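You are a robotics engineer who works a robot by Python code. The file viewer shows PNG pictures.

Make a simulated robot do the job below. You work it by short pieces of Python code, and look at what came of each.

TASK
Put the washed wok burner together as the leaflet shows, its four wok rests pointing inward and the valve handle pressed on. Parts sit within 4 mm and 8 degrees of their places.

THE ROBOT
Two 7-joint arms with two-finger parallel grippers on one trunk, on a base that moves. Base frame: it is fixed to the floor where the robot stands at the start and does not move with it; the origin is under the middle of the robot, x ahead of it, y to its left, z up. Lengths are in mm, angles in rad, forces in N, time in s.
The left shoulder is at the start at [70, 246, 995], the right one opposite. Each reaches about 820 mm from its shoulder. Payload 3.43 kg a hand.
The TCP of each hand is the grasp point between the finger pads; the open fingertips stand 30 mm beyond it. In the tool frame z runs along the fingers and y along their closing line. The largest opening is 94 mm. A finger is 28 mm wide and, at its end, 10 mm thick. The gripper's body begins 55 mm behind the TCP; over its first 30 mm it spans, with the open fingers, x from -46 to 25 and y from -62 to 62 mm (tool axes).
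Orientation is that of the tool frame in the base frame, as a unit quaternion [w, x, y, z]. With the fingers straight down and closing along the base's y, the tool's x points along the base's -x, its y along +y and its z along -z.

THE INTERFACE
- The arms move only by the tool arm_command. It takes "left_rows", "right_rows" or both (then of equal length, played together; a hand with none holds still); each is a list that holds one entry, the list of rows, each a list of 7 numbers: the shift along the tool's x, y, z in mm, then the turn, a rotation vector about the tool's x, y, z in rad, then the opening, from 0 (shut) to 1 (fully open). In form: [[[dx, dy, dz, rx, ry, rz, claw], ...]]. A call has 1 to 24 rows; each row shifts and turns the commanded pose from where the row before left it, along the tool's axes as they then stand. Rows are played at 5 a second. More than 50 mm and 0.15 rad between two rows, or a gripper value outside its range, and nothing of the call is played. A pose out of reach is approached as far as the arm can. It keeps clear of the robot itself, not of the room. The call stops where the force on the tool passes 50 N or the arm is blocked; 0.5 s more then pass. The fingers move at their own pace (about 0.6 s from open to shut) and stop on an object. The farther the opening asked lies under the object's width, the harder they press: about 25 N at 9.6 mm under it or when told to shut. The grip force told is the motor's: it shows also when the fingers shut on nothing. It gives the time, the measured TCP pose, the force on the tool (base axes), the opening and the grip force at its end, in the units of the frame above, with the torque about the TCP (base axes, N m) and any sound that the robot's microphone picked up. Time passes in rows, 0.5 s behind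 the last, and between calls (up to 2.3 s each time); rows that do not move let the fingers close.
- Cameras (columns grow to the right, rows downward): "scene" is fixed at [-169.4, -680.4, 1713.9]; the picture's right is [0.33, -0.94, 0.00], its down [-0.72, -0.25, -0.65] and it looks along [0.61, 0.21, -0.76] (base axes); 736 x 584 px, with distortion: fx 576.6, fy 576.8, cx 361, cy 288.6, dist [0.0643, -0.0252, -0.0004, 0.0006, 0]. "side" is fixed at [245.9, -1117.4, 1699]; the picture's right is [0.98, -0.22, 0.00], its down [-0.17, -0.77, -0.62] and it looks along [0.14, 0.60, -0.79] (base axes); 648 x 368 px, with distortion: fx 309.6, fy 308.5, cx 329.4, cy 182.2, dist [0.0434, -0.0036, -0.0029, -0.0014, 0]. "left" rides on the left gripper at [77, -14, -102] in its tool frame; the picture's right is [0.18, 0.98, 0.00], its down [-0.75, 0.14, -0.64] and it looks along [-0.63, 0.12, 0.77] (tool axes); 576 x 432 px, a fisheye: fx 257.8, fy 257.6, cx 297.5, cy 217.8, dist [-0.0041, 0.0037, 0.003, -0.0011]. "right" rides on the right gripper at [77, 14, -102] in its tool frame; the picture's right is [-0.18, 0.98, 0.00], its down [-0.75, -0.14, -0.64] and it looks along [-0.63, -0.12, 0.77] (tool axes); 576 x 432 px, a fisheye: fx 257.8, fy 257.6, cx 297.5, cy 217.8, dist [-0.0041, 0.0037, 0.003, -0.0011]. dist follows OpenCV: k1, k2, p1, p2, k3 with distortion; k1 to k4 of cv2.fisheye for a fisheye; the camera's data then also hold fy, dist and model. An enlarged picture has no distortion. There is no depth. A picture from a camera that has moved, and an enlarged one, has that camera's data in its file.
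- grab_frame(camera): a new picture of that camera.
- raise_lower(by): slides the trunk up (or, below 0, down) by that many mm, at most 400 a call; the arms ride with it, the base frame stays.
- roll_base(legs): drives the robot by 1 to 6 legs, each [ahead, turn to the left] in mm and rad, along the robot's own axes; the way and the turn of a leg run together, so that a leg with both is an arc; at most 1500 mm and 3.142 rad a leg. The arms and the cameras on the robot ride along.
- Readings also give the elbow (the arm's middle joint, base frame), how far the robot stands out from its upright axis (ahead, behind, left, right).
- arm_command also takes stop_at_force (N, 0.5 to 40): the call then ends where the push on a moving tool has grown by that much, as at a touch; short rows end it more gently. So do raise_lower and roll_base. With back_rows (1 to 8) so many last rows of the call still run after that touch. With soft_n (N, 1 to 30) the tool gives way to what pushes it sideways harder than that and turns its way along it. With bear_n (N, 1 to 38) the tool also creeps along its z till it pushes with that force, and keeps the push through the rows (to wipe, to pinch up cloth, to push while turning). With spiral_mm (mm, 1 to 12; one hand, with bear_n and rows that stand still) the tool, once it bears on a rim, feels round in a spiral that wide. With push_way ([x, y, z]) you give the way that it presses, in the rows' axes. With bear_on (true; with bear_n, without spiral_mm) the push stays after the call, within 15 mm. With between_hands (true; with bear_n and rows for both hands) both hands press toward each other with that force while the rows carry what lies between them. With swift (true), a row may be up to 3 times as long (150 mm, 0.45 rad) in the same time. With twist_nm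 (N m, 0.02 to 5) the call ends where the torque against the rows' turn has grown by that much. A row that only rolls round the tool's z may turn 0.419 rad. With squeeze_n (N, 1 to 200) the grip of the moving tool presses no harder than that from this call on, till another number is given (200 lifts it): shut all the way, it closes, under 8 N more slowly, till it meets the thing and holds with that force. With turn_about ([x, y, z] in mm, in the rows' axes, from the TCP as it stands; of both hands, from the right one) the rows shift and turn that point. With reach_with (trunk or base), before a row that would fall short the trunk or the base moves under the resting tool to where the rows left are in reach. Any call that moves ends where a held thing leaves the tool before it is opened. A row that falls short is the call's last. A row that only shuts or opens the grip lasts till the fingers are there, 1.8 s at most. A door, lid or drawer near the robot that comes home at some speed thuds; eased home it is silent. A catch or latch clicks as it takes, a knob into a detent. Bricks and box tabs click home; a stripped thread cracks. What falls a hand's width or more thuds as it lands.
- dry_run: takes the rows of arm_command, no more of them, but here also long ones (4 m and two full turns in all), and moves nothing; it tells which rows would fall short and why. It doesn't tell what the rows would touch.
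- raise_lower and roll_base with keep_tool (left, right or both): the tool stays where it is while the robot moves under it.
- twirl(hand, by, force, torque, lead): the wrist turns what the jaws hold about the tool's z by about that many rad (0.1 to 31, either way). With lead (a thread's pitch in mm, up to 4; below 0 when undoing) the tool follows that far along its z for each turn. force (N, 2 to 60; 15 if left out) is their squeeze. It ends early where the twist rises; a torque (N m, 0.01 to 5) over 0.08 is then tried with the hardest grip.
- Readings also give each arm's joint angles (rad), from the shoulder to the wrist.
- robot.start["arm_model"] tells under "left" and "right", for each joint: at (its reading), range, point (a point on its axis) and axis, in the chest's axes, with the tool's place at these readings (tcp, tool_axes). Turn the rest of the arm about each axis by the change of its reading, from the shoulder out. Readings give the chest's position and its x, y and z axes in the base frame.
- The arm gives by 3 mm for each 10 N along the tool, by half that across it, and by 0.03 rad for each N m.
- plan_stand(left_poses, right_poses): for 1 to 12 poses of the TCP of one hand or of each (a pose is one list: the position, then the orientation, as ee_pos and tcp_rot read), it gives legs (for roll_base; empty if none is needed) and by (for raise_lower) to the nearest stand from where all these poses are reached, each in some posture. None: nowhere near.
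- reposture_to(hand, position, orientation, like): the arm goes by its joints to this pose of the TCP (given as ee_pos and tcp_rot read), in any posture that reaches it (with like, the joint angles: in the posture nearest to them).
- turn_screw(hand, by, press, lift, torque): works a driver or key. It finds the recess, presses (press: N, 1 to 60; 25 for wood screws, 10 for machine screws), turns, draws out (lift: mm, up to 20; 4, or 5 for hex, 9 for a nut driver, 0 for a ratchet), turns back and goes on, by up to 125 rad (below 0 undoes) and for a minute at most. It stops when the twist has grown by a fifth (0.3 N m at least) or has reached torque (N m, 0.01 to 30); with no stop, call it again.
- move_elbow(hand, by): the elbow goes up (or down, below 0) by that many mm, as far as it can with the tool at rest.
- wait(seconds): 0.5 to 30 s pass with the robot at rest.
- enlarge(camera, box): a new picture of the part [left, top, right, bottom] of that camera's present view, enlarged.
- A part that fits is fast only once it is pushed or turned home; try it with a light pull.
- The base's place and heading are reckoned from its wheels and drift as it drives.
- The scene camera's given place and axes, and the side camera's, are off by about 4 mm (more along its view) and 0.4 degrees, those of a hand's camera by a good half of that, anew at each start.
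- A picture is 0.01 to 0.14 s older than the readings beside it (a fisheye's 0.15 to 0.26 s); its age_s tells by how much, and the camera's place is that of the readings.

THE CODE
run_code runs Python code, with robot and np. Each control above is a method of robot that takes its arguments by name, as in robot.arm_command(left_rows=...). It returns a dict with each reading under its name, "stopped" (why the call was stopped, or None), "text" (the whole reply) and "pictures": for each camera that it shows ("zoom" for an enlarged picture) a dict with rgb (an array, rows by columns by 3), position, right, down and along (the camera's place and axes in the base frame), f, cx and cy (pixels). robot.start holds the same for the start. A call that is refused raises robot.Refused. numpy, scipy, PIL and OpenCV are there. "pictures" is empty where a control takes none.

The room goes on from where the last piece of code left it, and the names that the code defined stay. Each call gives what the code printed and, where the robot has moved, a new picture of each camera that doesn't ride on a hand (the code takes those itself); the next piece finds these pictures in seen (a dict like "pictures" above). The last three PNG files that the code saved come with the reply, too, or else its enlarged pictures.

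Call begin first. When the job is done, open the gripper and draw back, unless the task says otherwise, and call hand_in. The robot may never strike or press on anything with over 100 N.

Request:
begin()

```text
The code runs in /workdir/runs/start0.
time_s: 0.0
left_ee_pos: [322.9, 155.9, 1054.7]
left_tcp_rot: [0.0, 0.0, 1.0, -0.001]
left_contact_force: [-0.9, -0.6, -0.3]
left_torque: [-0.04, 0.01, 0.0]
left_gripper_width: 93.9
left_gripper_force: 0.1
left_joint angles: [2.599, 0.881, 1.307, 2.089, 1.641, 2.161, -2.704]
left_elbow: [181.6, 449.3, 1167.7]
right_ee_pos: [371.9, -202.6, 1064.9]
right_tcp_rot: [0.001, -0.001, 1.0, 0.001]
right_contact_force: [0.5, -0.1, 0.8]
right_torque: [0.0, -0.07, 0.01]
right_gripper_width: 94.2
right_gripper_force: 0.1
right_joint angles: [2.96, 0.77, 0.78, 1.948, 0.003, -2.007, 1.478]
right_elbow: [131.8, -435.7, 1210.4]
trunk travel left (down, up): [-575.0, 265.0]
robot x, y, heading: [-0.9, -2.2, 0.004]
stands out: [426.0, 272.0, 521.0, 512.0]
chest position: [-0.3, -0.8, 994.8]
chest axes: [[1.0, 0.0, -0.0001], [0.0, 1.0, 0.0], [0.0001, 0.0, 1.0]]
at 0 s; pictures: scene, side
```

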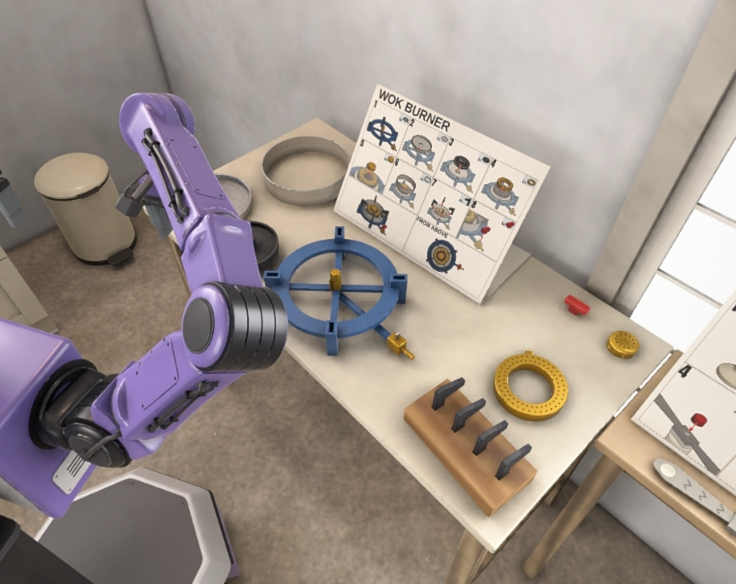

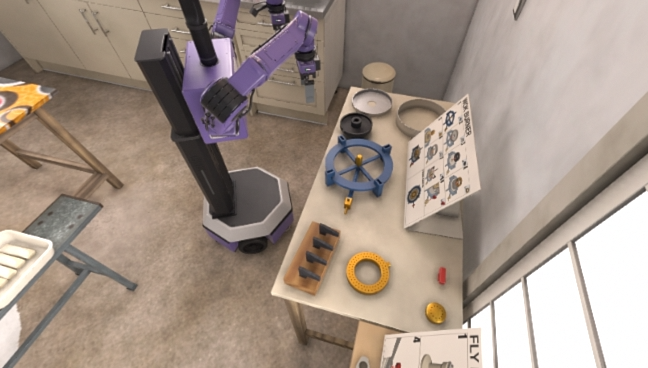

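```python
from PIL import Image
import json
def save(p,name):
    Image.fromarray(p['rgb']).save(name)
r=robot.enlarge(camera='scene',box=[330,75,560,310])
print(r['text'])
z=r['pictures']['zoom'];print(z['rgb'].shape, {k:v for k,v in z.items() if k!='rgb'})
save(z,'leaf.png')
print(robot.start.keys())
print(robot.start['arm_model'])
```

```text
2.50 times; it has an f, cx and cy of its own
(582, 736, 3) {'position': array([-169.4, -680.4, 1713.9]), 'right': array([ 0.3294, -0.9442,  0.    ]), 'down': array([-0.7196, -0.251 , -0.6474]), 'along': array([ 0.6113,  0.2133, -0.7621]), 'f': 1440.8, 'cx': 159.9, 'cy': 528.9, 'age_s': 0.043}
dict_keys(['stopped', 'text', 'time_s', 'left_ee_pos', 'left_tcp_rot', 'left_contact_force', 'left_torque', 'left_gripper_width', 'left_gripper_force', 'left_joint angles', 'left_elbow', 'right_ee_pos', 'right_tcp_rot', 'right_contact_force', 'right_torque', 'right_gripper_width', 'right_gripper_force', 'right_joint angles', 'right_elbow', 'trunk travel left (down, up)', 'robot x, y, heading', 'stands out', 'chest position', 'chest axes', 'pictures', 'arm_model'])
{'left': {'at': [2.59845, 0.88122, 1.30708, 2.08846, 1.63991, 2.16107, -2.70352], 'range': [[-1.15192, 2.96706], [-0.40143, 2.56563], [-2.56563, 2.56563], [0.03491, 2.51327], [-2.86234, 2.86234], [-2.86234, 2.86234], [-3.00197, 3.00197]], 'point': [[69.9, 177.1, 0.1], [69.9, 246.3, 0.1], [98.5, 313.3, 47.4], [183.1, 451.4, 172.7], [239.7, 364.3, 212.1], [322.8, 156.1, 250.2], [322.8, 156.1, 195.2]], 'axis': [[0.0, -1.0, 0.0], [-0.8561, 0.0, 0.5167], [-0.3288, -0.7715, -0.5447], [0.7226, 0.1658, -0.671], [-0.3656, 0.9156, -0.1675], [0.3671, 0.7844, 0.5], [-0.0001, 0.0002, 1.0]], 'slides': [False, False, False, False, False, False, False], 'tcp': [322.9, 156.0, 60.2], 'tool_axes':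 [[-1.0, -0.0003, -0.0001], [-0.0003, 1.0, -0.0002], [0.0001, -0.0002, -1.0]]}, 'right': {'at': [2.96008, 0.76917, 0.78069, 1.94779, 0.00349, -2.00713, 1.47882], 'range': [[-1.15192, 2.96706], [-0.40143, 2.56563], [-2.56563, 2.56563], [0.03491, 2.51327], [-2.86234, 2.86234], [-2.86234, 2.86234], [-3.00197, 3.00197]], 'point': [[69.9, -177.1, 0.1], [69.9, -246.3, 0.1], [81.2, -306.7, 61.5], [130.8, -432.7, 215.2], [216.2, -368.6, 245.8], [371.8, -203.5, 261.4], [371.9, -203.4, 206.4]], 'axis': [[0.0, -1.0, 0.0], [0.9836, 0.0, -0.1804], [0.1296, -0.6956, 0.7067], [-0.603, 0.5105, 0.613], [0.6842, 0.7261, 0.0683], [0.8631, -0.0774, -0.4991], [0.0013, 0.0009, -1.0]], 'slides': [False, False, False, False, False, False, False], 'tcp': [372.0, -203.3, 71.4], 'tool_axes': [[-1.0, -0.0019, -0.0013], [-0.0019, 1.0, 0.0009], [0.0013, 0.0009, -1.0]]}}
at 0 s; pictures: leaf.png
```

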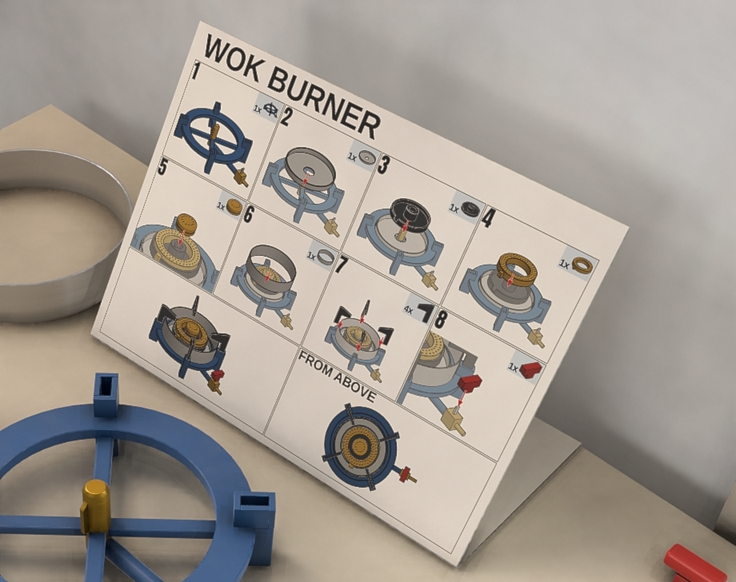

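```python
def zoom(cam,box,name):
    r=robot.enlarge(camera=cam,box=box)
    z=r['pictures']['zoom'];save(z,name);return z
z1=zoom('scene',[350,95,460,185],'z1.png')
z2=zoom('scene',[430,125,550,225],'z2.png')
z3=zoom('scene',[340,150,450,240],'z3.png')
```

```text
at 0 s; pictures: z1.png, z2.png, z3.png
```

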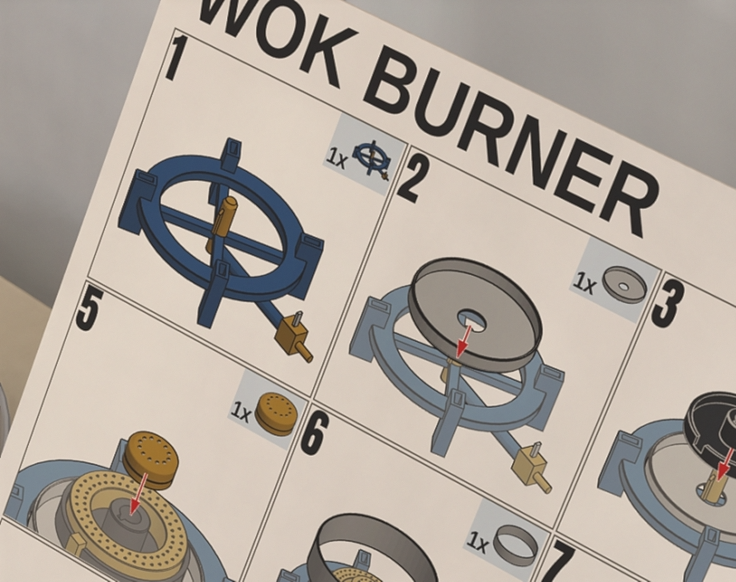

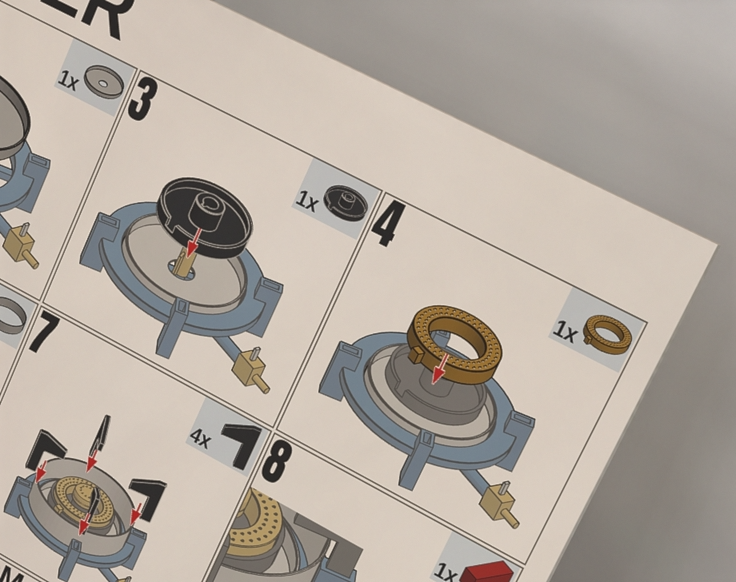

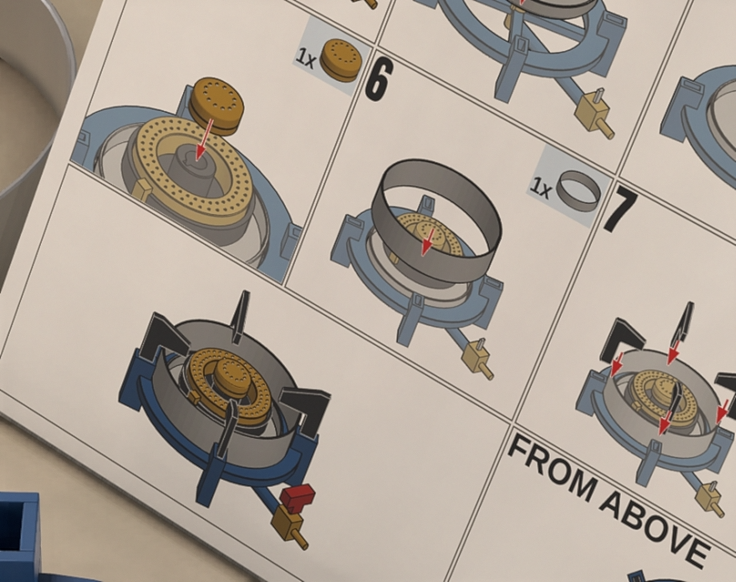

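```python
z1=zoom('scene',[405,185,515,285],'z1.png')
z2=zoom('scene',[250,205,430,370],'z2.png')
z3=zoom('scene',[390,285,660,520],'z3.png')
```

```text
at 0 s; pictures: z1.png, z2.png, z3.png
```

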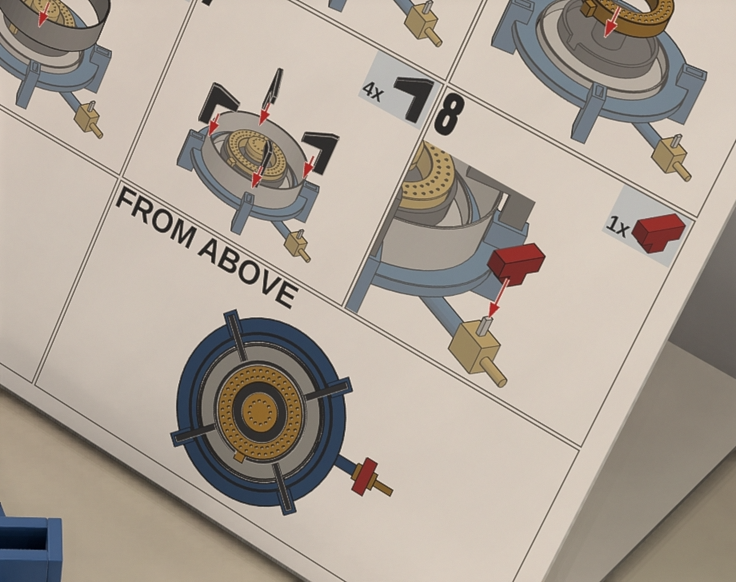

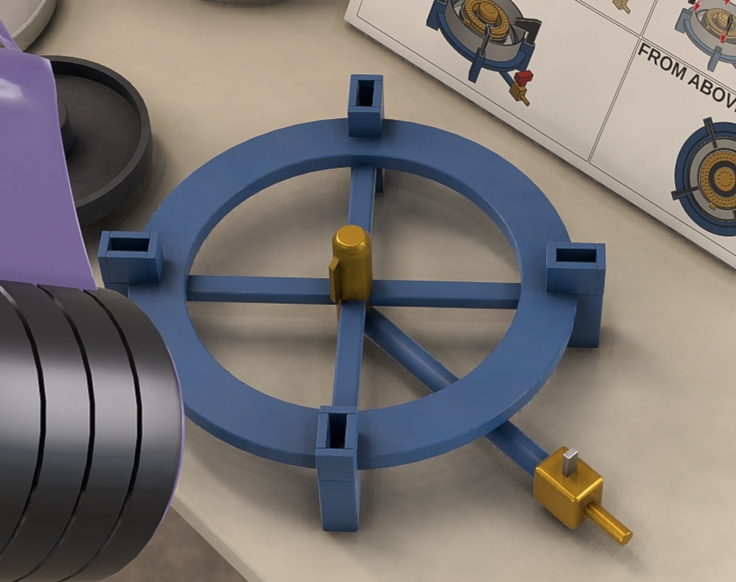

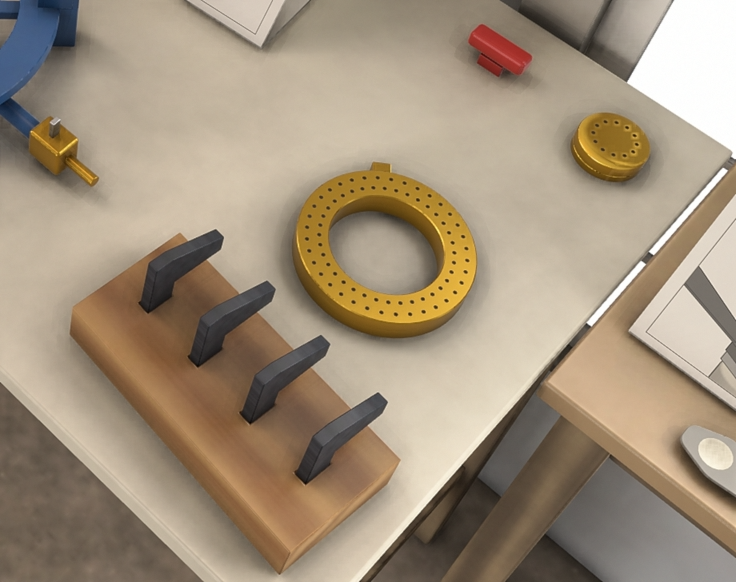

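```python
z1=zoom('side',[315,75,455,225],'z1.png')
for c in ['left','right']:
    r=robot.grab_frame(camera=c); p=r['pictures'][c]; save(p,c+'.png'); print({k:v for k,v in p.items() if k!='rgb'})
print({k:v for k,v in robot.start['pictures']['scene'].items() if k!='rgb'})
```

```text
{'position': array([ 246.2,  141.4, 1157.1]), 'right': array([-1.835e-01,  9.830e-01,  6.000e-04]), 'down': array([0.7541, 0.1404, 0.6416]), 'along': array([ 0.6307,  0.1181, -0.767 ]), 'f': 257.8, 'cx': 297.5, 'cy': 217.8, 'fy': 257.6, 'dist': array([-0.0041,  0.0037,  0.003 , -0.0011]), 'model': 'fisheye', 'age_s': 0.208}
{'position': array([ 294.7, -189.5, 1168.8]), 'right': array([0.1808, 0.9835, 0.0014]), 'down': array([ 0.7532, -0.1395,  0.6428]), 'along': array([ 0.6324, -0.1151, -0.766 ]), 'f': 257.8, 'cx': 297.5, 'cy': 217.8, 'fy': 257.6, 'dist': array([-0.0041,  0.0037,  0.003 , -0.0011]), 'model': 'fisheye', 'age_s': 0.184}
{'position': array([-169.4, -680.4, 1713.9]), 'right': array([ 0.3294, -0.9442,  0.    ]), 'down': array([-0.7196, -0.251 , -0.6474]), 'along': array([ 0.6113,  0.2133, -0.7621]), 'f': 576.6, 'cx': 361.0, 'cy': 288.6, 'fy': 576.8, 'dist': array([ 0.0643, -0.0252, -0.0004,  0.0006,  0.    ]), 'model': 'radial', 'age_s': 0.043}
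at 0 s; pictures: z1.png, left.png, right.png
```

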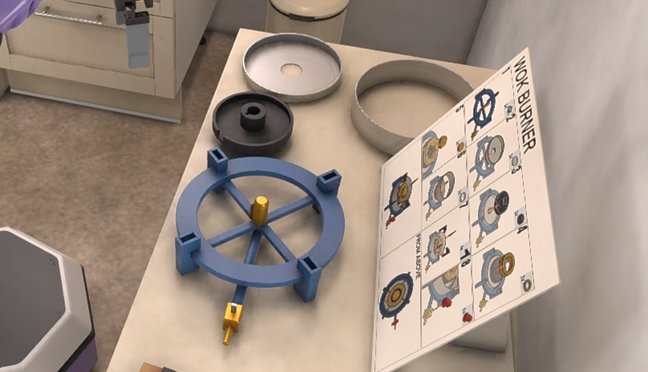

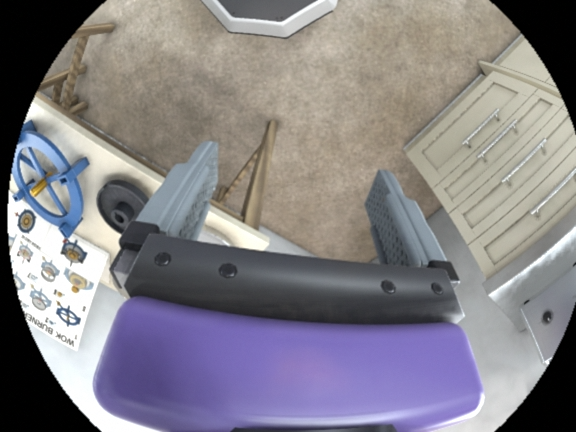

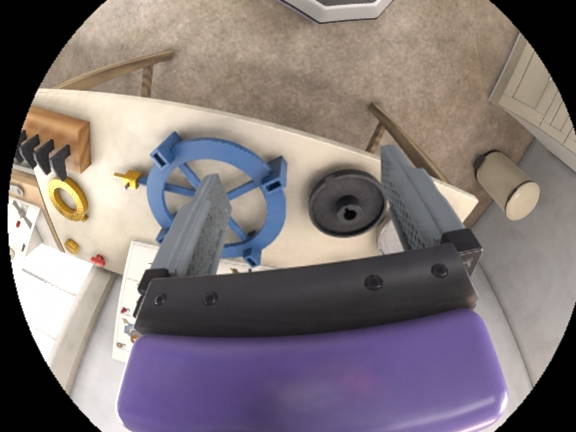

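```python
import cv2
from scipy.spatial.transform import Rotation as Rot
from scipy.optimize import least_squares
np.set_printoptions(precision=2,suppress=True,linewidth=150)
def camR(p):
    M=np.array([p['right'],p['down'],p['along']],float)
    U,S,Vt=np.linalg.svd(M); return U@Vt
def ray(p,u,v):
    f=p['f'];fy=p.get('fy',f)
    K=np.array([[f,0,p['cx']],[0,fy,p['cy']],[0,0,1.]])
    pt=np.array([[[u,v]]],float)
    m=p.get('model')
    if m=='fisheye':
        x=(u-p['cx'])/f;y=(v-p['cy'])/fy;td=np.hypot(x,y);k=p['dist'];t=td
        for i in range(20): t=td/(1+k[0]*t**2+k[1]*t**4+k[2]*t**6+k[3]*t**8)
        d=np.array([np.sin(t)*x/max(td,1e-9),np.sin(t)*y/max(td,1e-9),np.cos(t)])
    elif m=='radial':
        n=cv2.undistortPoints(pt,K,np.array(p['dist']))[0,0];d=np.array([n[0],n[1],1])
    else: d=np.array([(u-p['cx'])/f,(v-p['cy'])/fy,1])
    d=camR(p).T@d
    return np.array(p['position'],float),d/np.linalg.norm(d)
def proj(p,X):
    X=np.atleast_2d(np.array(X,float));c=(X-p['position'])@camR(p).T
    f=p['f'];fy=p.get('fy',f);m=p.get('model')
    if m=='fisheye':
        r=np.hypot(c[:,0],c[:,1]);t=np.arctan2(r,c[:,2]);k=p['dist']
        td=t*(1+k[0]*t**2+k[1]*t**4+k[2]*t**6+k[3]*t**8);s=td/np.maximum(r,1e-9)
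        x=c[:,0]*s;y=c[:,1]*s
    else:
        x=c[:,0]/c[:,2];y=c[:,1]/c[:,2]
        if m=='radial':
            k1,k2,p1,p2,k3=p['dist'];r2=x*x+y*y;s=1+k1*r2+k2*r2**2+k3*r2**3
            x,y=x*s+2*p1*x*y+p2*(r2+2*x*x),y*s+p1*(r2+2*y*y)+2*p2*x*y
    return np.c_[f*x+p['cx'],fy*y+p['cy']]
def onz(p,u,v,z):
    o,d=ray(p,u,v);return o+d*(z-o[2])/d[2]
def tri(*obs):
    A=np.zeros((3,3));b=np.zeros(3);rs=[ray(*o) for o in obs]
    for o,d in rs:
        P=np.eye(3)-np.outer(d,d);A+=P;b+=P@o
    X=np.linalg.solve(A,b)
    return X,[round(float(np.linalg.norm(np.cross(X-o,d))),1) for o,d in rs]
S0=robot.start['pictures']['scene'];D0=robot.start['pictures']['side']
sF=zoom('scene',[250,205,430,370],'a.png')
dF=zoom('side',[315,125,405,220],'b.png')
dR=zoom('side',[275,210,465,335],'c.png')
sR=zoom('scene',[390,285,660,520],'a.png')
```

```text
at 0 s; pictures: b.png, c.png, a.png
```

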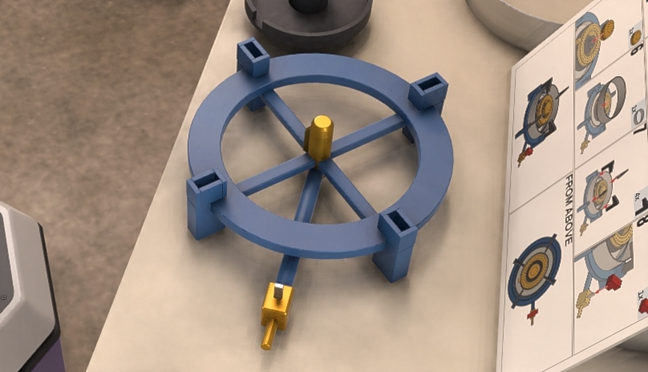

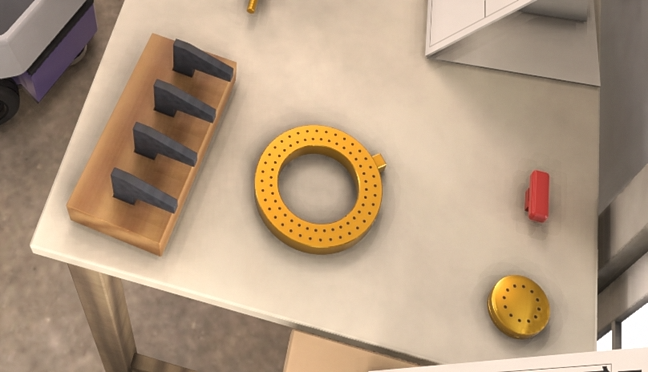

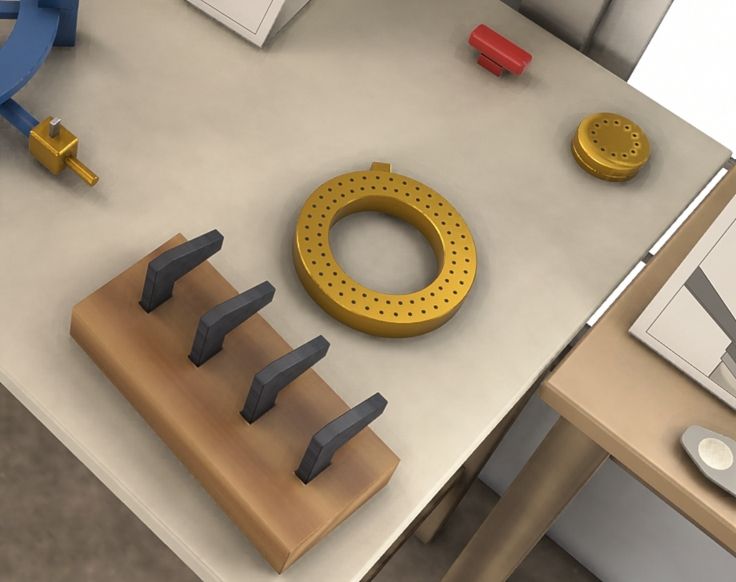

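```python
pts={'post':((sF,350,236),(dF,322,121)),
'sockFar':((sF,366,91),(dF,430,85)),
'sockL':((sF,129,243),(dF,252,50)),
'sockNear':((sF,338,427),(dF,206,181)),
'sockR':((sF,575,255),(dF,398,221)),
'stem':((sF,571,453),(dF,278,287)),
'ring':((sR,386,245),(dR,318,186)),
'cap':((sR,613,139),(dR,521,305)),
'handle':((sR,501,46),(dR,541,195)),
'rest1tip':((sR,219,233),(dR,233,70)),
'rest4tip':((sR,383,396),(dR,177,201)),
'rest4back':((sR,316,439),(dR,114,170)),
'tablecorner':((S0,492,553),(dR,31,247)),
}
for k,v in pts.items(): print(k,*tri(*v))
```

```text
post [ 526.03 -384.75  872.28] [3.0, 3.0]
sockFar [ 647.57 -348.57  859.08] [4.6, 4.6]
sockL [ 489.13 -266.27  861.13] [3.4, 3.4]
sockNear [ 406.61 -423.75  862.91] [3.8, 3.8]
sockR [ 562.33 -504.84  861.07] [3.9, 3.9]
stem [ 444.15 -539.26  844.01] [3.6, 3.6]
ring [ 438.55 -790.73  813.69] [4.0, 4.0]
cap [ 587.   -939.72  814.63] [4.9, 4.9]
handle [ 648.76 -849.2   818.07] [4.5, 4.5]
rest1tip [ 378.12 -674.45  863.99] [2.1, 2.1]
rest4tip [ 294.14 -797.4   867.43] [1.4, 1.4]
rest4back [ 243.05 -761.72  884.4 ] [2.2, 2.2]
tablecorner [ 148.46 -779.06  781.66] [0.3, 0.3]
at 0 s; pictures: none, as the robot has not moved
```

```python
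from PIL import ImageDraw
def ortho(p,z,x0,x1,y0,y1,s=1.0,grid=50,name=None):
    # image up = +x, left = +y
    W=int((y1-y0)*s);H=int((x1-x0)*s)
    jj,ii=np.meshgrid(np.arange(W),np.arange(H))
    X=np.stack([x1-ii/s,y1-jj/s,np.full(ii.shape,z)],-1).reshape(-1,3)
    uv=proj(p,X).reshape(H,W,2).astype(np.float32)
    im=cv2.remap(p['rgb'],uv[...,0],uv[...,1],cv2.INTER_CUBIC)
    I=Image.fromarray(im);d=ImageDraw.Draw(I)
    if grid:
        for x in np.arange(np.ceil(x0/grid)*grid,x1,grid):
            d.line([(0,(x1-x)*s),(8,(x1-x)*s)],fill=(255,0,0));d.text((10,(x1-x)*s-5),str(int(x)),fill=(255,0,0))
            for y in np.arange(np.ceil(y0/grid)*grid,y1,grid):
                u,v=(y1-y)*s,(x1-x)*s
                d.line([(u-2,v),(u+2,v)],fill=(255,0,0));d.line([(u,v-2),(u,v+2)],fill=(255,0,0))
        for y in np.arange(np.ceil(y0/grid)*grid,y1,grid):
            d.text(((y1-y)*s-10,2),str(int(y)),fill=(255,0,0))
    if name: I.save(name)
    return I
ortho(S0,790,-300,1100,-1300,400,0.6,100,'a.png')
ortho(D0,790,-300,1100,-1300,400,0.6,100,'b.png')
```

```text
at 0 s; pictures: a.png, b.png
```

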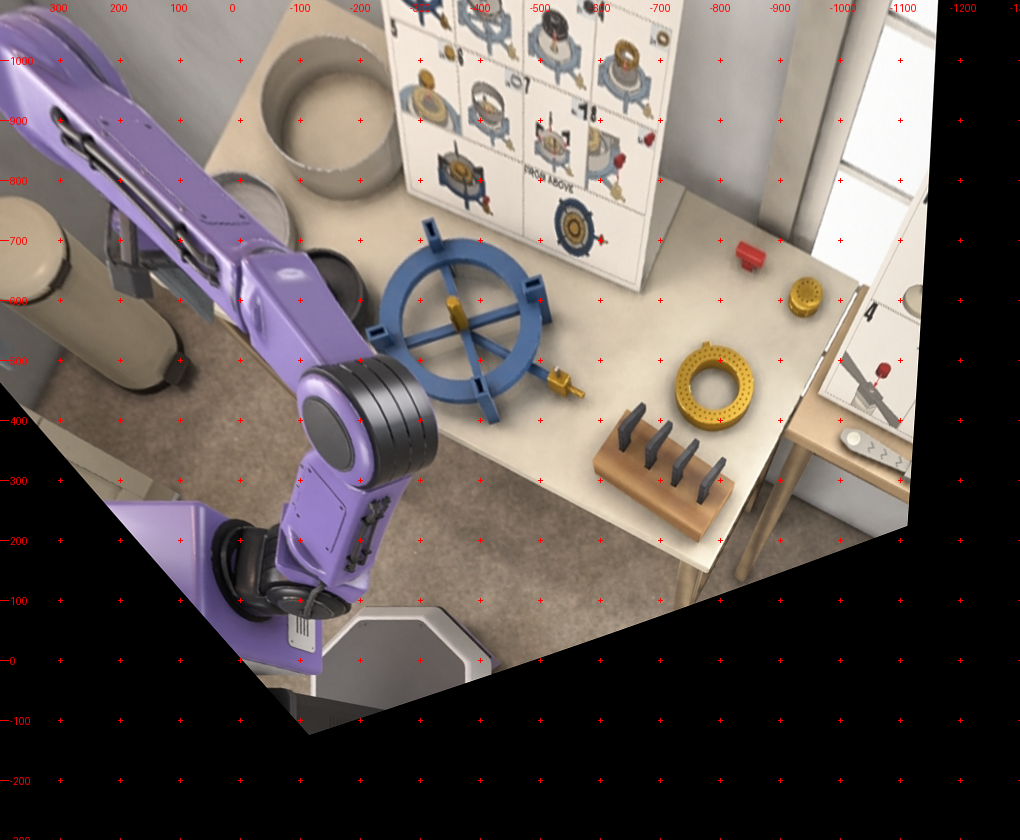

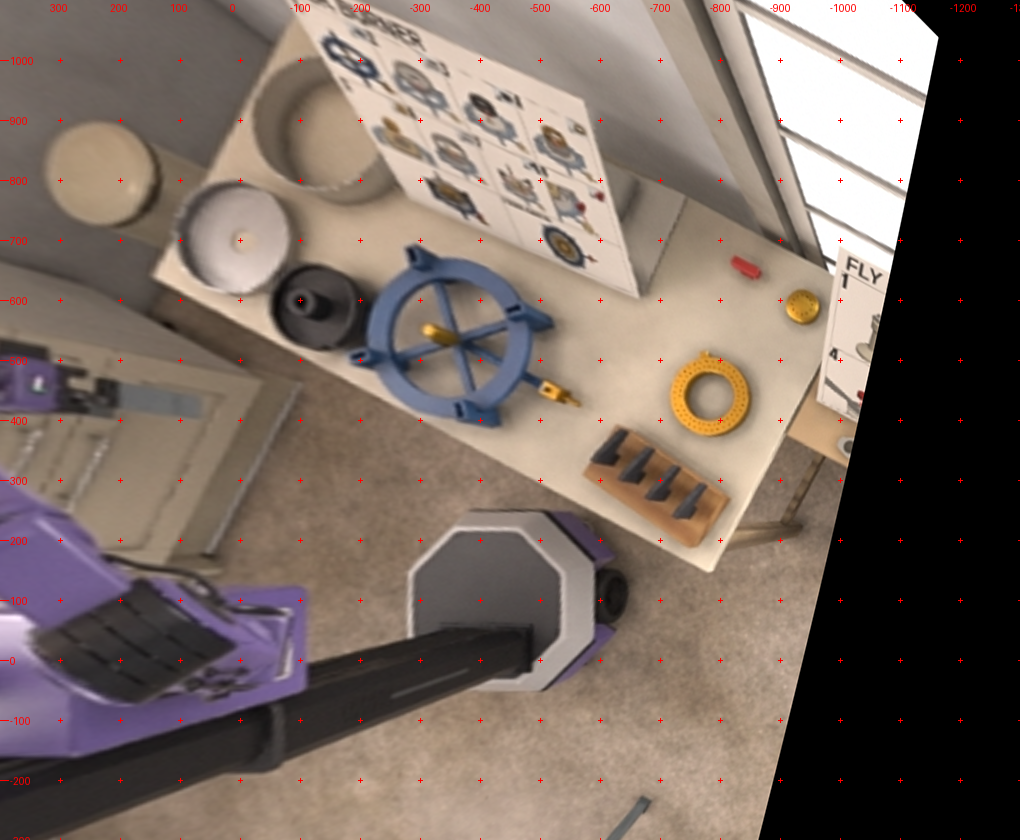

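```python
H0=-0.493
U=np.array([np.cos(H0),np.sin(H0),0]);V=np.array([-np.sin(H0),np.cos(H0),0])
def Rd(yaw): return Rot.from_euler('z',yaw).as_matrix()@np.diag([-1.,1,-1])
def q_of(R):
    q=Rot.from_matrix(R).as_quat();return [float(q[3]),float(q[0]),float(q[1]),float(q[2])]
def R_of(q): return Rot.from_quat([q[1],q[2],q[3],q[0]]).as_matrix()
def P7(p,R): return [float(x) for x in p]+q_of(R)
L=[P7([700,10,820],Rd(H0)),P7([590,-130,830],Rd(H0)),P7([870,-170,850],Rd(H0)),P7([526,-385,880],Rd(H0)),P7([526,-385,1000],Rd(H0))]
Rr=[P7([438,-790,820],Rd(H0)),P7([587,-940,815],Rd(H0)),P7([649,-849,820],Rd(H0)),P7([260,-770,880],Rd(H0)),P7([526,-385,880],Rd(H0)),P7([647,-348,920],Rd(H0)),P7([406,-423,920],Rd(H0))]
for kw in [dict(left_poses=L),dict(right_poses=Rr),dict(left_poses=L,right_poses=Rr)]:
    try:
        r=robot.plan_stand(**kw);print(r['text'])
    except Exception as e: print(e)
```

```text
legs: [[0.0, -0.464], [335.4, 0.0], [0.0, 0.202]]
by: 100.0
legs: [[0.0, -1.374], [382.4, 0.0], [0.0, 1.635]]
by: -100.0
legs: [[0.0, -0.785], [318.2, 0.0], [0.0, 0.524]]
by: -100.0
at 0 s; pictures: scene, side
```

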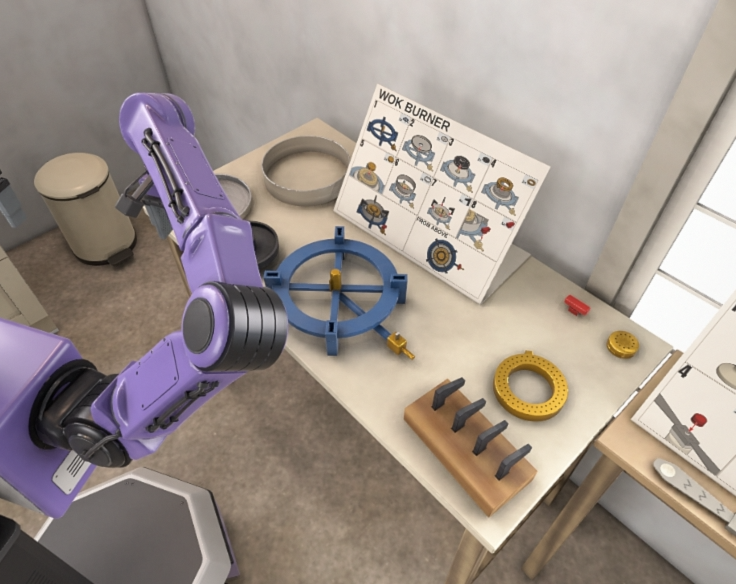

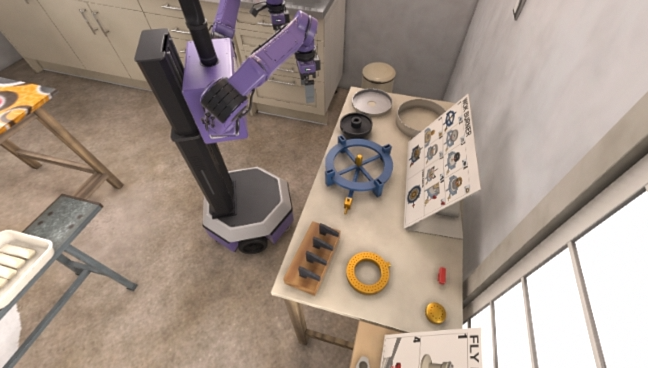

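```python
a=zoom('side',[130,0,340,270],'a.png')
b=zoom('scene',[0,290,300,584],'b.png')
print('leaf TL',tri((S0,378,84),(D0,469,94)))
print('leaf TR',tri((S0,550,167),(D0,481,188)))
print('leaf BR',tri((S0,482,303),(D0,404,229)))
print('leaf BL',onz(S0,334,211,790))
```

```text
leaf TL (array([ 914.37, -341.77, 1046.34]), [4.7, 4.7])
leaf TR (array([ 741.15, -724.83, 1053.06]), [3.2, 3.2])
leaf BR (array([ 600.96, -671.79,  803.3 ]), [4.3, 4.3])
leaf BL [ 778.34 -281.95  790.  ]
at 0 s; pictures: a.png, b.png
```

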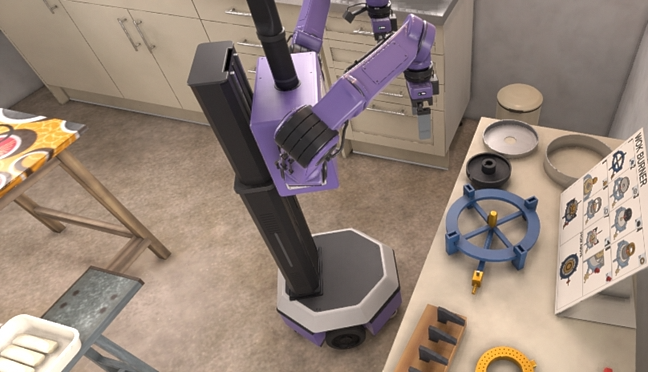

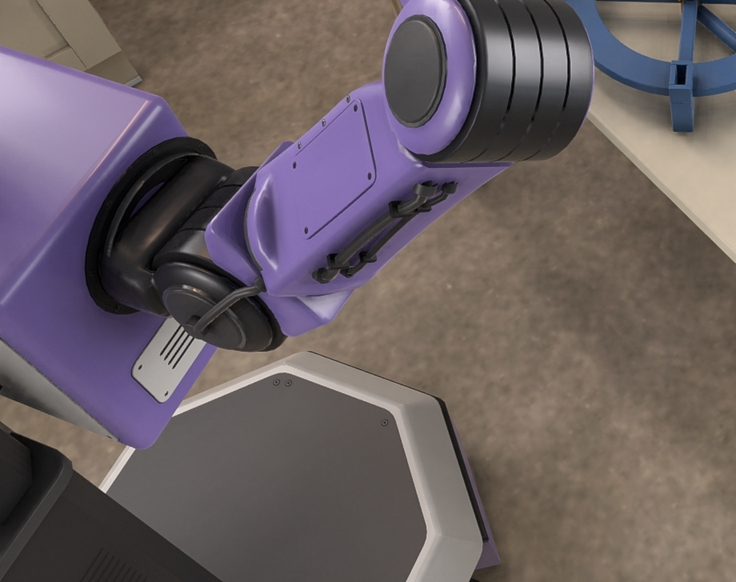

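```python
r=robot.roll_base(legs=[[0,-0.86],[280,0],[0,0.45]])
print(r['text'])
ST=r
```

```text
time_s: 5.8
left_ee_pos: [540.1, -186.3, 1054.3]
left_tcp_rot: [-0.001, 0.195, 0.981, 0.001]
left_contact_force: [-0.2, -0.9, -0.2]
left_torque: [-0.02, 0.02, -0.02]
left_gripper_width: 93.9
left_gripper_force: 0.0
left_joint angles: [2.597, 0.88, 1.307, 2.087, 1.641, 2.161, -2.702]
left_elbow: [525.8, 138.1, 1167.2]
right_ee_pos: [448.4, -537.2, 1067.1]
right_tcp_rot: [0.0, 0.194, 0.981, -0.001]
right_contact_force: [0.0, -0.1, -0.1]
right_torque: [0.02, 0.01, 0.0]
right_gripper_width: 94.2
right_gripper_force: 0.0
right_joint angles: [2.964, 0.768, 0.778, 1.948, 0.005, -2.007, 1.477]
right_elbow: [138.0, -653.3, 1209.8]
trunk travel left (down, up): [-575.0, 265.0]
robot x, y, heading: [184.9, -208.7, -0.392]
stands out: [425.0, 272.0, 521.0, 511.0]
chest position: [183.3, -206.6, 993.9]
chest axes: [[0.9238, -0.3828, -0.0001], [0.3828, 0.9238, -0.0002], [0.0002, 0.0001, 1.0]]
at 6 s; pictures: scene, side
```

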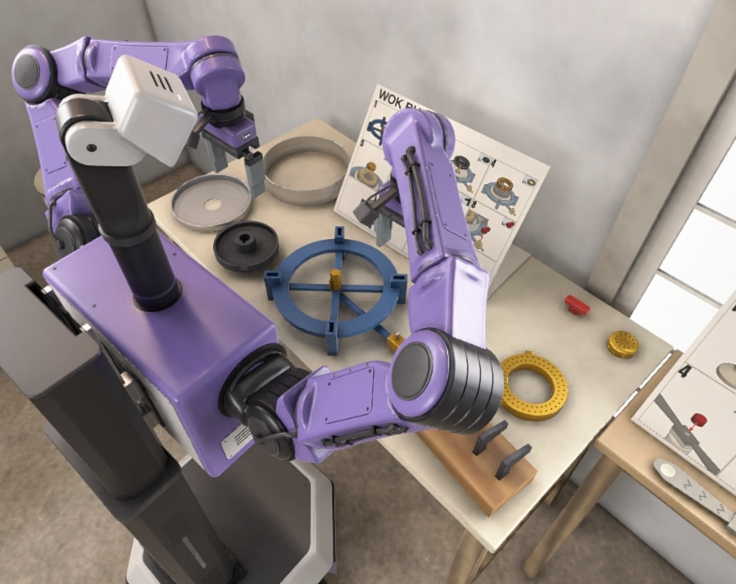

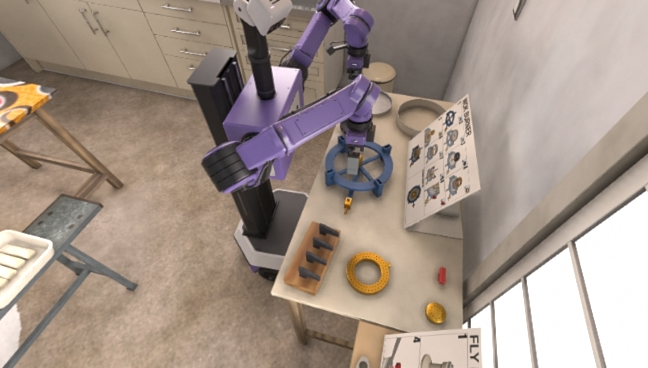

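```python
GR={'left':1.0,'right':1.0}
def pose(h): return np.array(ST[h+'_ee_pos'],float),R_of(ST[h+'_tcp_rot'])
def yaw_of(R): return float(np.arctan2(-R[1,0],-R[0,0]))
def mkrows(p0,R0,wps,g,step=35,rstep=0.12):
    rows=[];p=np.array(p0,float);R=R0
    for (p1,R1) in wps:
        p1=np.array(p1,float)
        if R1 is None: R1=R
        rv=Rot.from_matrix(R.T@R1).as_rotvec()
        n=max(1,int(np.ceil(np.linalg.norm(p1-p)/step)),int(np.ceil(np.linalg.norm(rv)/rstep)))
        dp=(p1-p)/n;dR=Rot.from_rotvec(rv/n).as_matrix()
        for i in range(n):
            rows.append([float(x) for x in R.T@dp]+[float(x) for x in rv/n]+[float(g)])
            R=R@dR
        p=p1
    return rows
def show(h):
    p,R=pose(h)
    print(h,'p',p,'yaw %.3f'%yaw_of(R),'z',(R[:,2]*1000).round(0),'F',ST[h+'_contact_force'],'T',ST[h+'_torque'],'w',ST[h+'_gripper_width'],'gf',ST[h+'_gripper_force'],'stop',ST['stopped'])
def extra(r):
    ls=[l for l in r['text'].split('\n') if not any(l.startswith(k) for k in ['time_s','left_','right_','trunk travel','robot x','stands out','chest '])]
    if ls: print('  >>',' | '.join(ls))
def cmd(h,rows,**kw):
    global ST
    for i in range(0,len(rows),24):
        ST=robot.arm_command(**{h+'_rows':[rows[i:i+24]]},**kw)
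        extra(ST)
        if ST['stopped']: break
    return ST
def path(h,wps,g=None,step=35,rstep=0.12,quiet=False,**kw):
    if g is not None: GR[h]=g
    p0,R0=pose(h)
    r=cmd(h,mkrows(p0,R0,wps,GR[h],step,rstep),**kw)
    if not quiet: show(h)
    return r
def go(h,p,R=None,**kw):
    if isinstance(R,(int,float)): R=Rd(R)
    return path(h,[(p,R)],**kw)
def dry(h,wps):
    p0,R0=pose(h)
    rows=mkrows(p0,R0,wps,GR[h],150,0.5)
    r=robot.dry_run(**{h+'_rows':[rows]});print(r['text']);return r
def grip(h,g,n=2,**kw):
    GR[h]=g;r=cmd(h,[[0,0,0,0,0,0,g]]*n,**kw);show(h);return r
def grab(c,name=None):
    p=robot.grab_frame(camera=c)['pictures'][c]
    if name: save(p,name)
    return p
def look(c,X,half,name=None):
    """enlarge around world point X; half = half width in px"""
    p=grab(c);u,v=proj(p,X)[0];Hh,W=p['rgb'].shape[:2];hv=half*Hh/W
    u=np.clip(u,half,W-half);v=np.clip(v,hv,Hh-hv)
    z=robot.enlarge(camera=c,box=[int(u-half),int(v-hv),int(u+half),int(v+hv)])['pictures']['zoom']
    if name: save(z,name)
    return z
HD=-0.392
dry('left',[([650,-140,1000],Rd(HD))])
go('left',[640,-150,1000],HD)
l1=grab('left','a.png')
z=look('left',[590,-130,810],90,'b.png');print({k:v for k,v in z.items() if k!='rgb'},z['rgb'].shape)
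print({k:v for k,v in l1.items() if k!='rgb'})
```

```text
every row is in reach
  >> left joints allow a turn about the tool's z of: [0.0, -5.934]
left p [ 640.8 -152.2  999.3] yaw -0.392 z [   -4.     1. -1000.] F [0.7, -0.3, 0.0] T [0.01, 0.02, 0.01] w 93.9 gf 0.0 stop None
{'position': array([ 564.9, -135.6, 1101.3]), 'right': array([ 0.21,  0.98, -0.  ]), 'down': array([ 0.75, -0.16,  0.64]), 'along': array([ 0.63, -0.13, -0.77]), 'f': 580.0, 'cx': 253.5, 'cy': 737.4, 'age_s': 0.211} (576, 576, 3)
{'position': array([ 564.9, -135.6, 1101.3]), 'right': array([ 0.21,  0.98, -0.  ]), 'down': array([ 0.75, -0.16,  0.64]), 'along': array([ 0.63, -0.13, -0.77]), 'f': 257.8, 'cx': 297.5, 'cy': 217.8, 'fy': 257.6, 'dist': array([-0.,  0.,  0., -0.]), 'model': 'fisheye', 'age_s': 0.211}
at 7 s; pictures: scene, side, a.png, b.png
```

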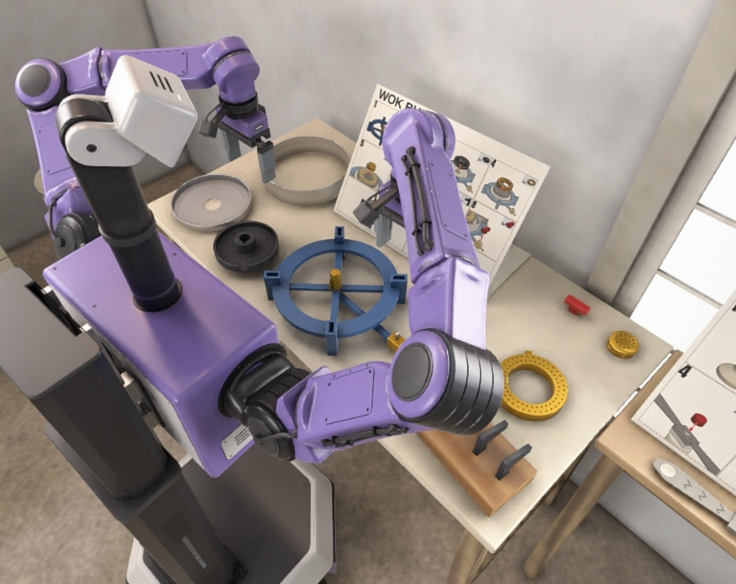

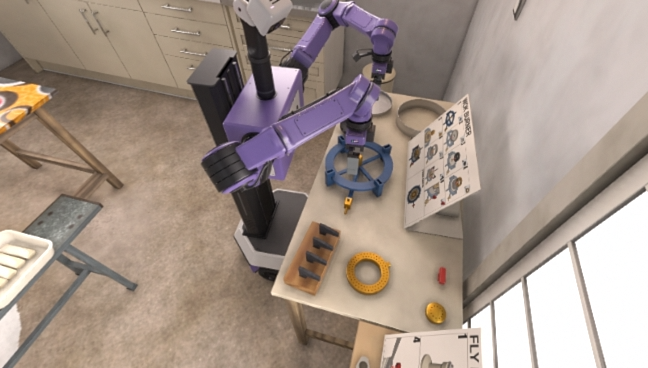

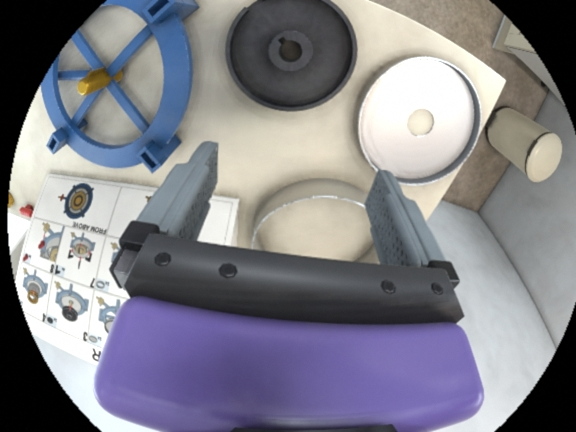

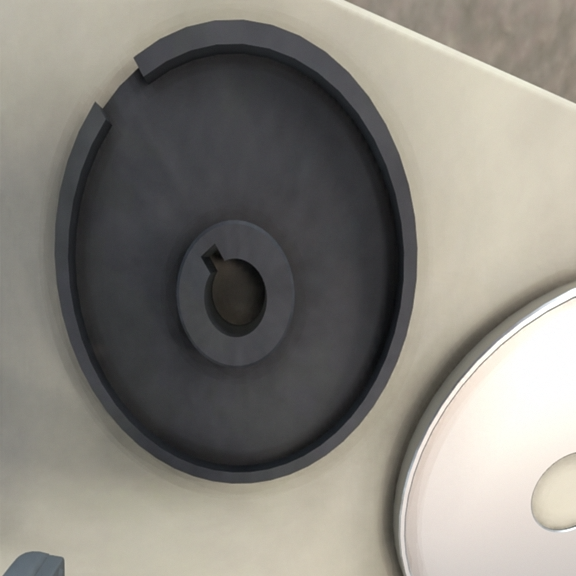

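```python
def tcpinfo(h): 
    p,R=pose(h);return dict(tcp=p.copy(),R=R.copy())
VIEWS={'left':[],'right':[]}
def view(h,X,half=110,name=None):
    z=look(h,X,half,name);z.update(tcpinfo(h));z['hand']=h;VIEWS[h].append(z);return z
dry('right',[([500,-820,1000],Rd(HD))])
go('right',[520,-820,1000],HD)
print(ST['right_joint angles'],ST['left_joint angles'])
r1=grab('right','a.png')
z=view('right',[438,-790,810],80,'b.png')
z=view('right',[300,-720,850],80,'c.png')
```

```text
every row is in reach
  >> right joints allow a turn about the tool's z of: [2.967, -4.363]
right p [ 520.3 -820.5 1001.8] yaw -0.390 z [   -0.    -2. -1000.] F [0.9, 0.0, 0.0] T [0.02, 0.02, 0.03] w 94.2 gf 0.0 stop None
[2.34, 0.93, 0.96, 1.189, -0.403, -2.208, 0.939] [2.522, 0.995, 1.103, 2.005, 1.44, 2.098, -2.929]
at 10 s; pictures: scene, side, a.png, b.png, c.png
```

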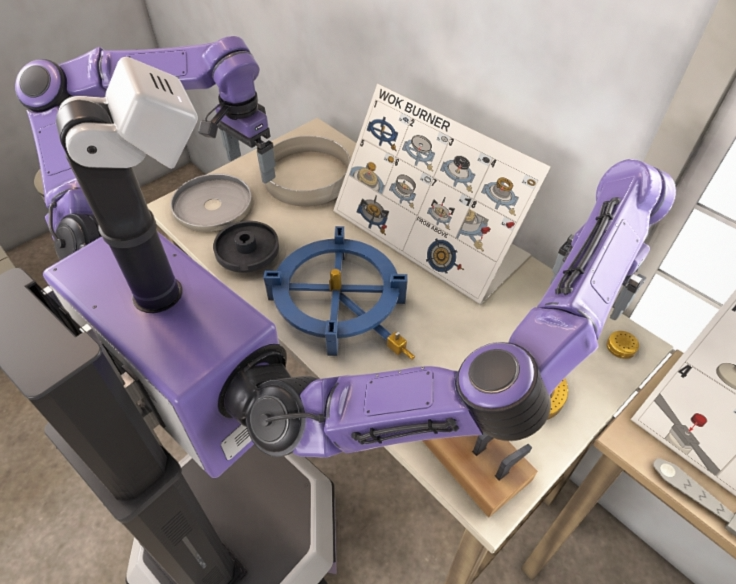

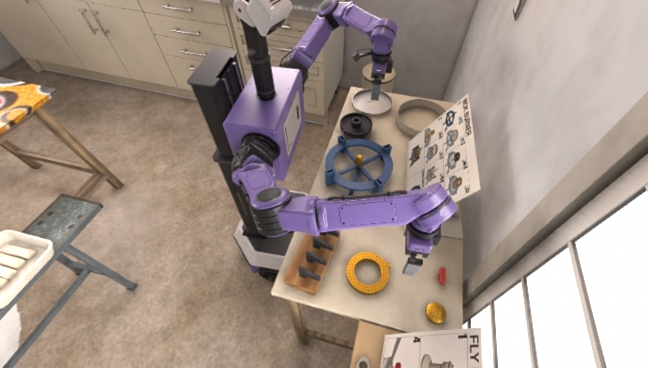

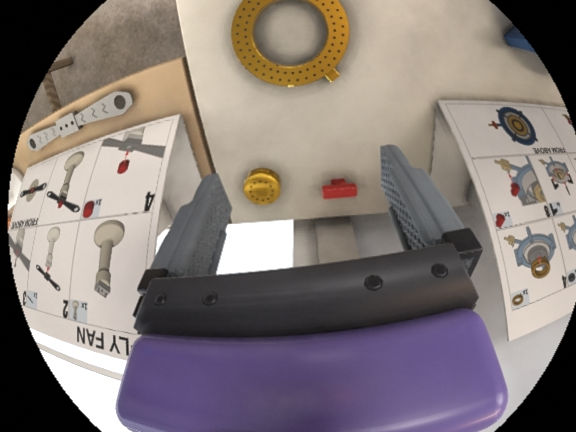

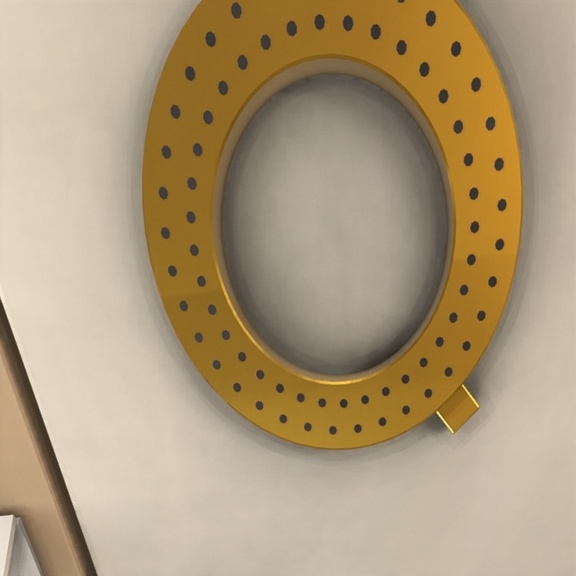

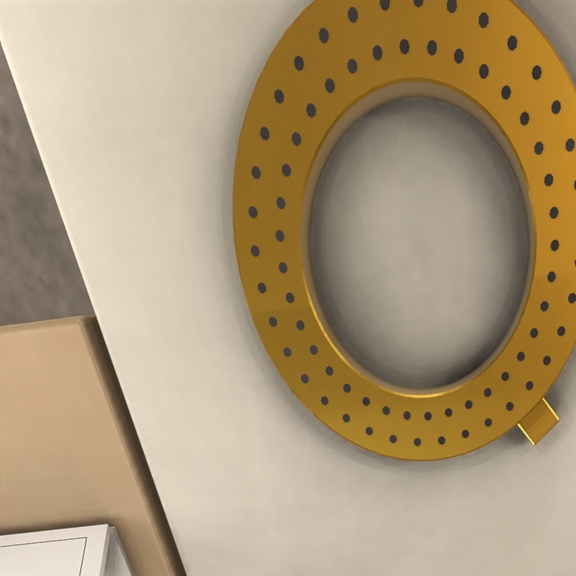

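```python
ringc=np.array([440,-788,812.])
cal=[]
for yaw,zz,off in [(-0.39,950,25),(-1.7,950,25),(-2.9,980,25),(-1.2,1040,10),(0.9,950,25),(2.2,950,25),(1.4,1030,40)]:
    d=np.array([np.cos(yaw),np.sin(yaw),0])
    p=ringc+off*d;p[2]=zz
    go('right',p,float(yaw),rstep=0.14)
    robot.wait(seconds=0.5);
    ST=robot.wait(seconds=0.5)
    z=view('right',ringc,95);cal.append(z)
def sheet(ims,name,cols=4,sz=380):
    rows=(len(ims)+cols-1)//cols
    I=Image.new('RGB',(cols*sz,rows*sz))
    for i,z in enumerate(ims):
        im=z if isinstance(z,Image.Image) else Image.fromarray(z['rgb'])
        im=im.copy();im.thumbnail((sz,sz));I.paste(im,((i%cols)*sz,(i//cols)*sz))
    I.save(name)
sheet(cal,'a.png')
```

```text
>> right joints allow a turn about the tool's z of: [3.316, -4.538]
right p [ 461.  -795.8  946.9] yaw -0.390 z [    2.    -0. -1000.] F [-0.2, -0.5, 0.1] T [0.01, 0.0, -0.02] w 94.2 gf 0.1 stop None
  >> right joints allow a turn about the tool's z of: [2.094, -5.585]
right p [ 437.7 -814.3  948.8] yaw -1.700 z [    3.     5. -1000.] F [0.1, -0.3, 0.6] T [0.04, -0.02, -0.02] w 94.2 gf 0.1 stop None
  >> right joints allow a turn about the tool's z of: [0.873, -5.411]
right p [ 416.6 -793.   983.7] yaw -2.903 z [    0.     0. -1000.] F [0.8, 0.5, 0.5] T [-0.01, -0.01, 0.01] w 94.2 gf 0.1 stop None
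  >> right joints allow a turn about the tool's z of: [2.443, -4.014]
right p [ 443.3 -798.4 1038.1] yaw -1.195 z [   -2.    -3. -1000.] F [-0.2, -0.3, 0.4] T [0.02, 0.01, -0.01] w 94.2 gf 0.0 stop None
  >> right joints allow a turn about the tool's z of: [4.363, -2.793]
right p [ 455.4 -768.   951.8] yaw 0.900 z [   -1.    -3. -1000.] F [-0.7, -0.2, -0.9] T [0.0, 0.01, 0.03] w 94.2 gf 0.1 stop None
  >> right joints allow a turn about the tool's z of: [3.142, -0.349]
right p [ 426.4 -767.2  949.6] yaw 2.199 z [   -2.     1. -1000.] F [0.8, 0.9, -0.1] T [-0.02, -0.02, -0.02] w 94.2 gf 0.1 stop None
  >> right joints allow a turn about the tool's z of: [2.094, -1.222]
right p [ 446.1 -748.2 1029.4] yaw 1.402 z [    2.     4. -1000.] F [0.0, -0.2, -1.1] T [-0.01, 0.0, -0.01] w 94.2 gf 0.1 stop None
at 36 s; pictures: scene, side, a.png
```

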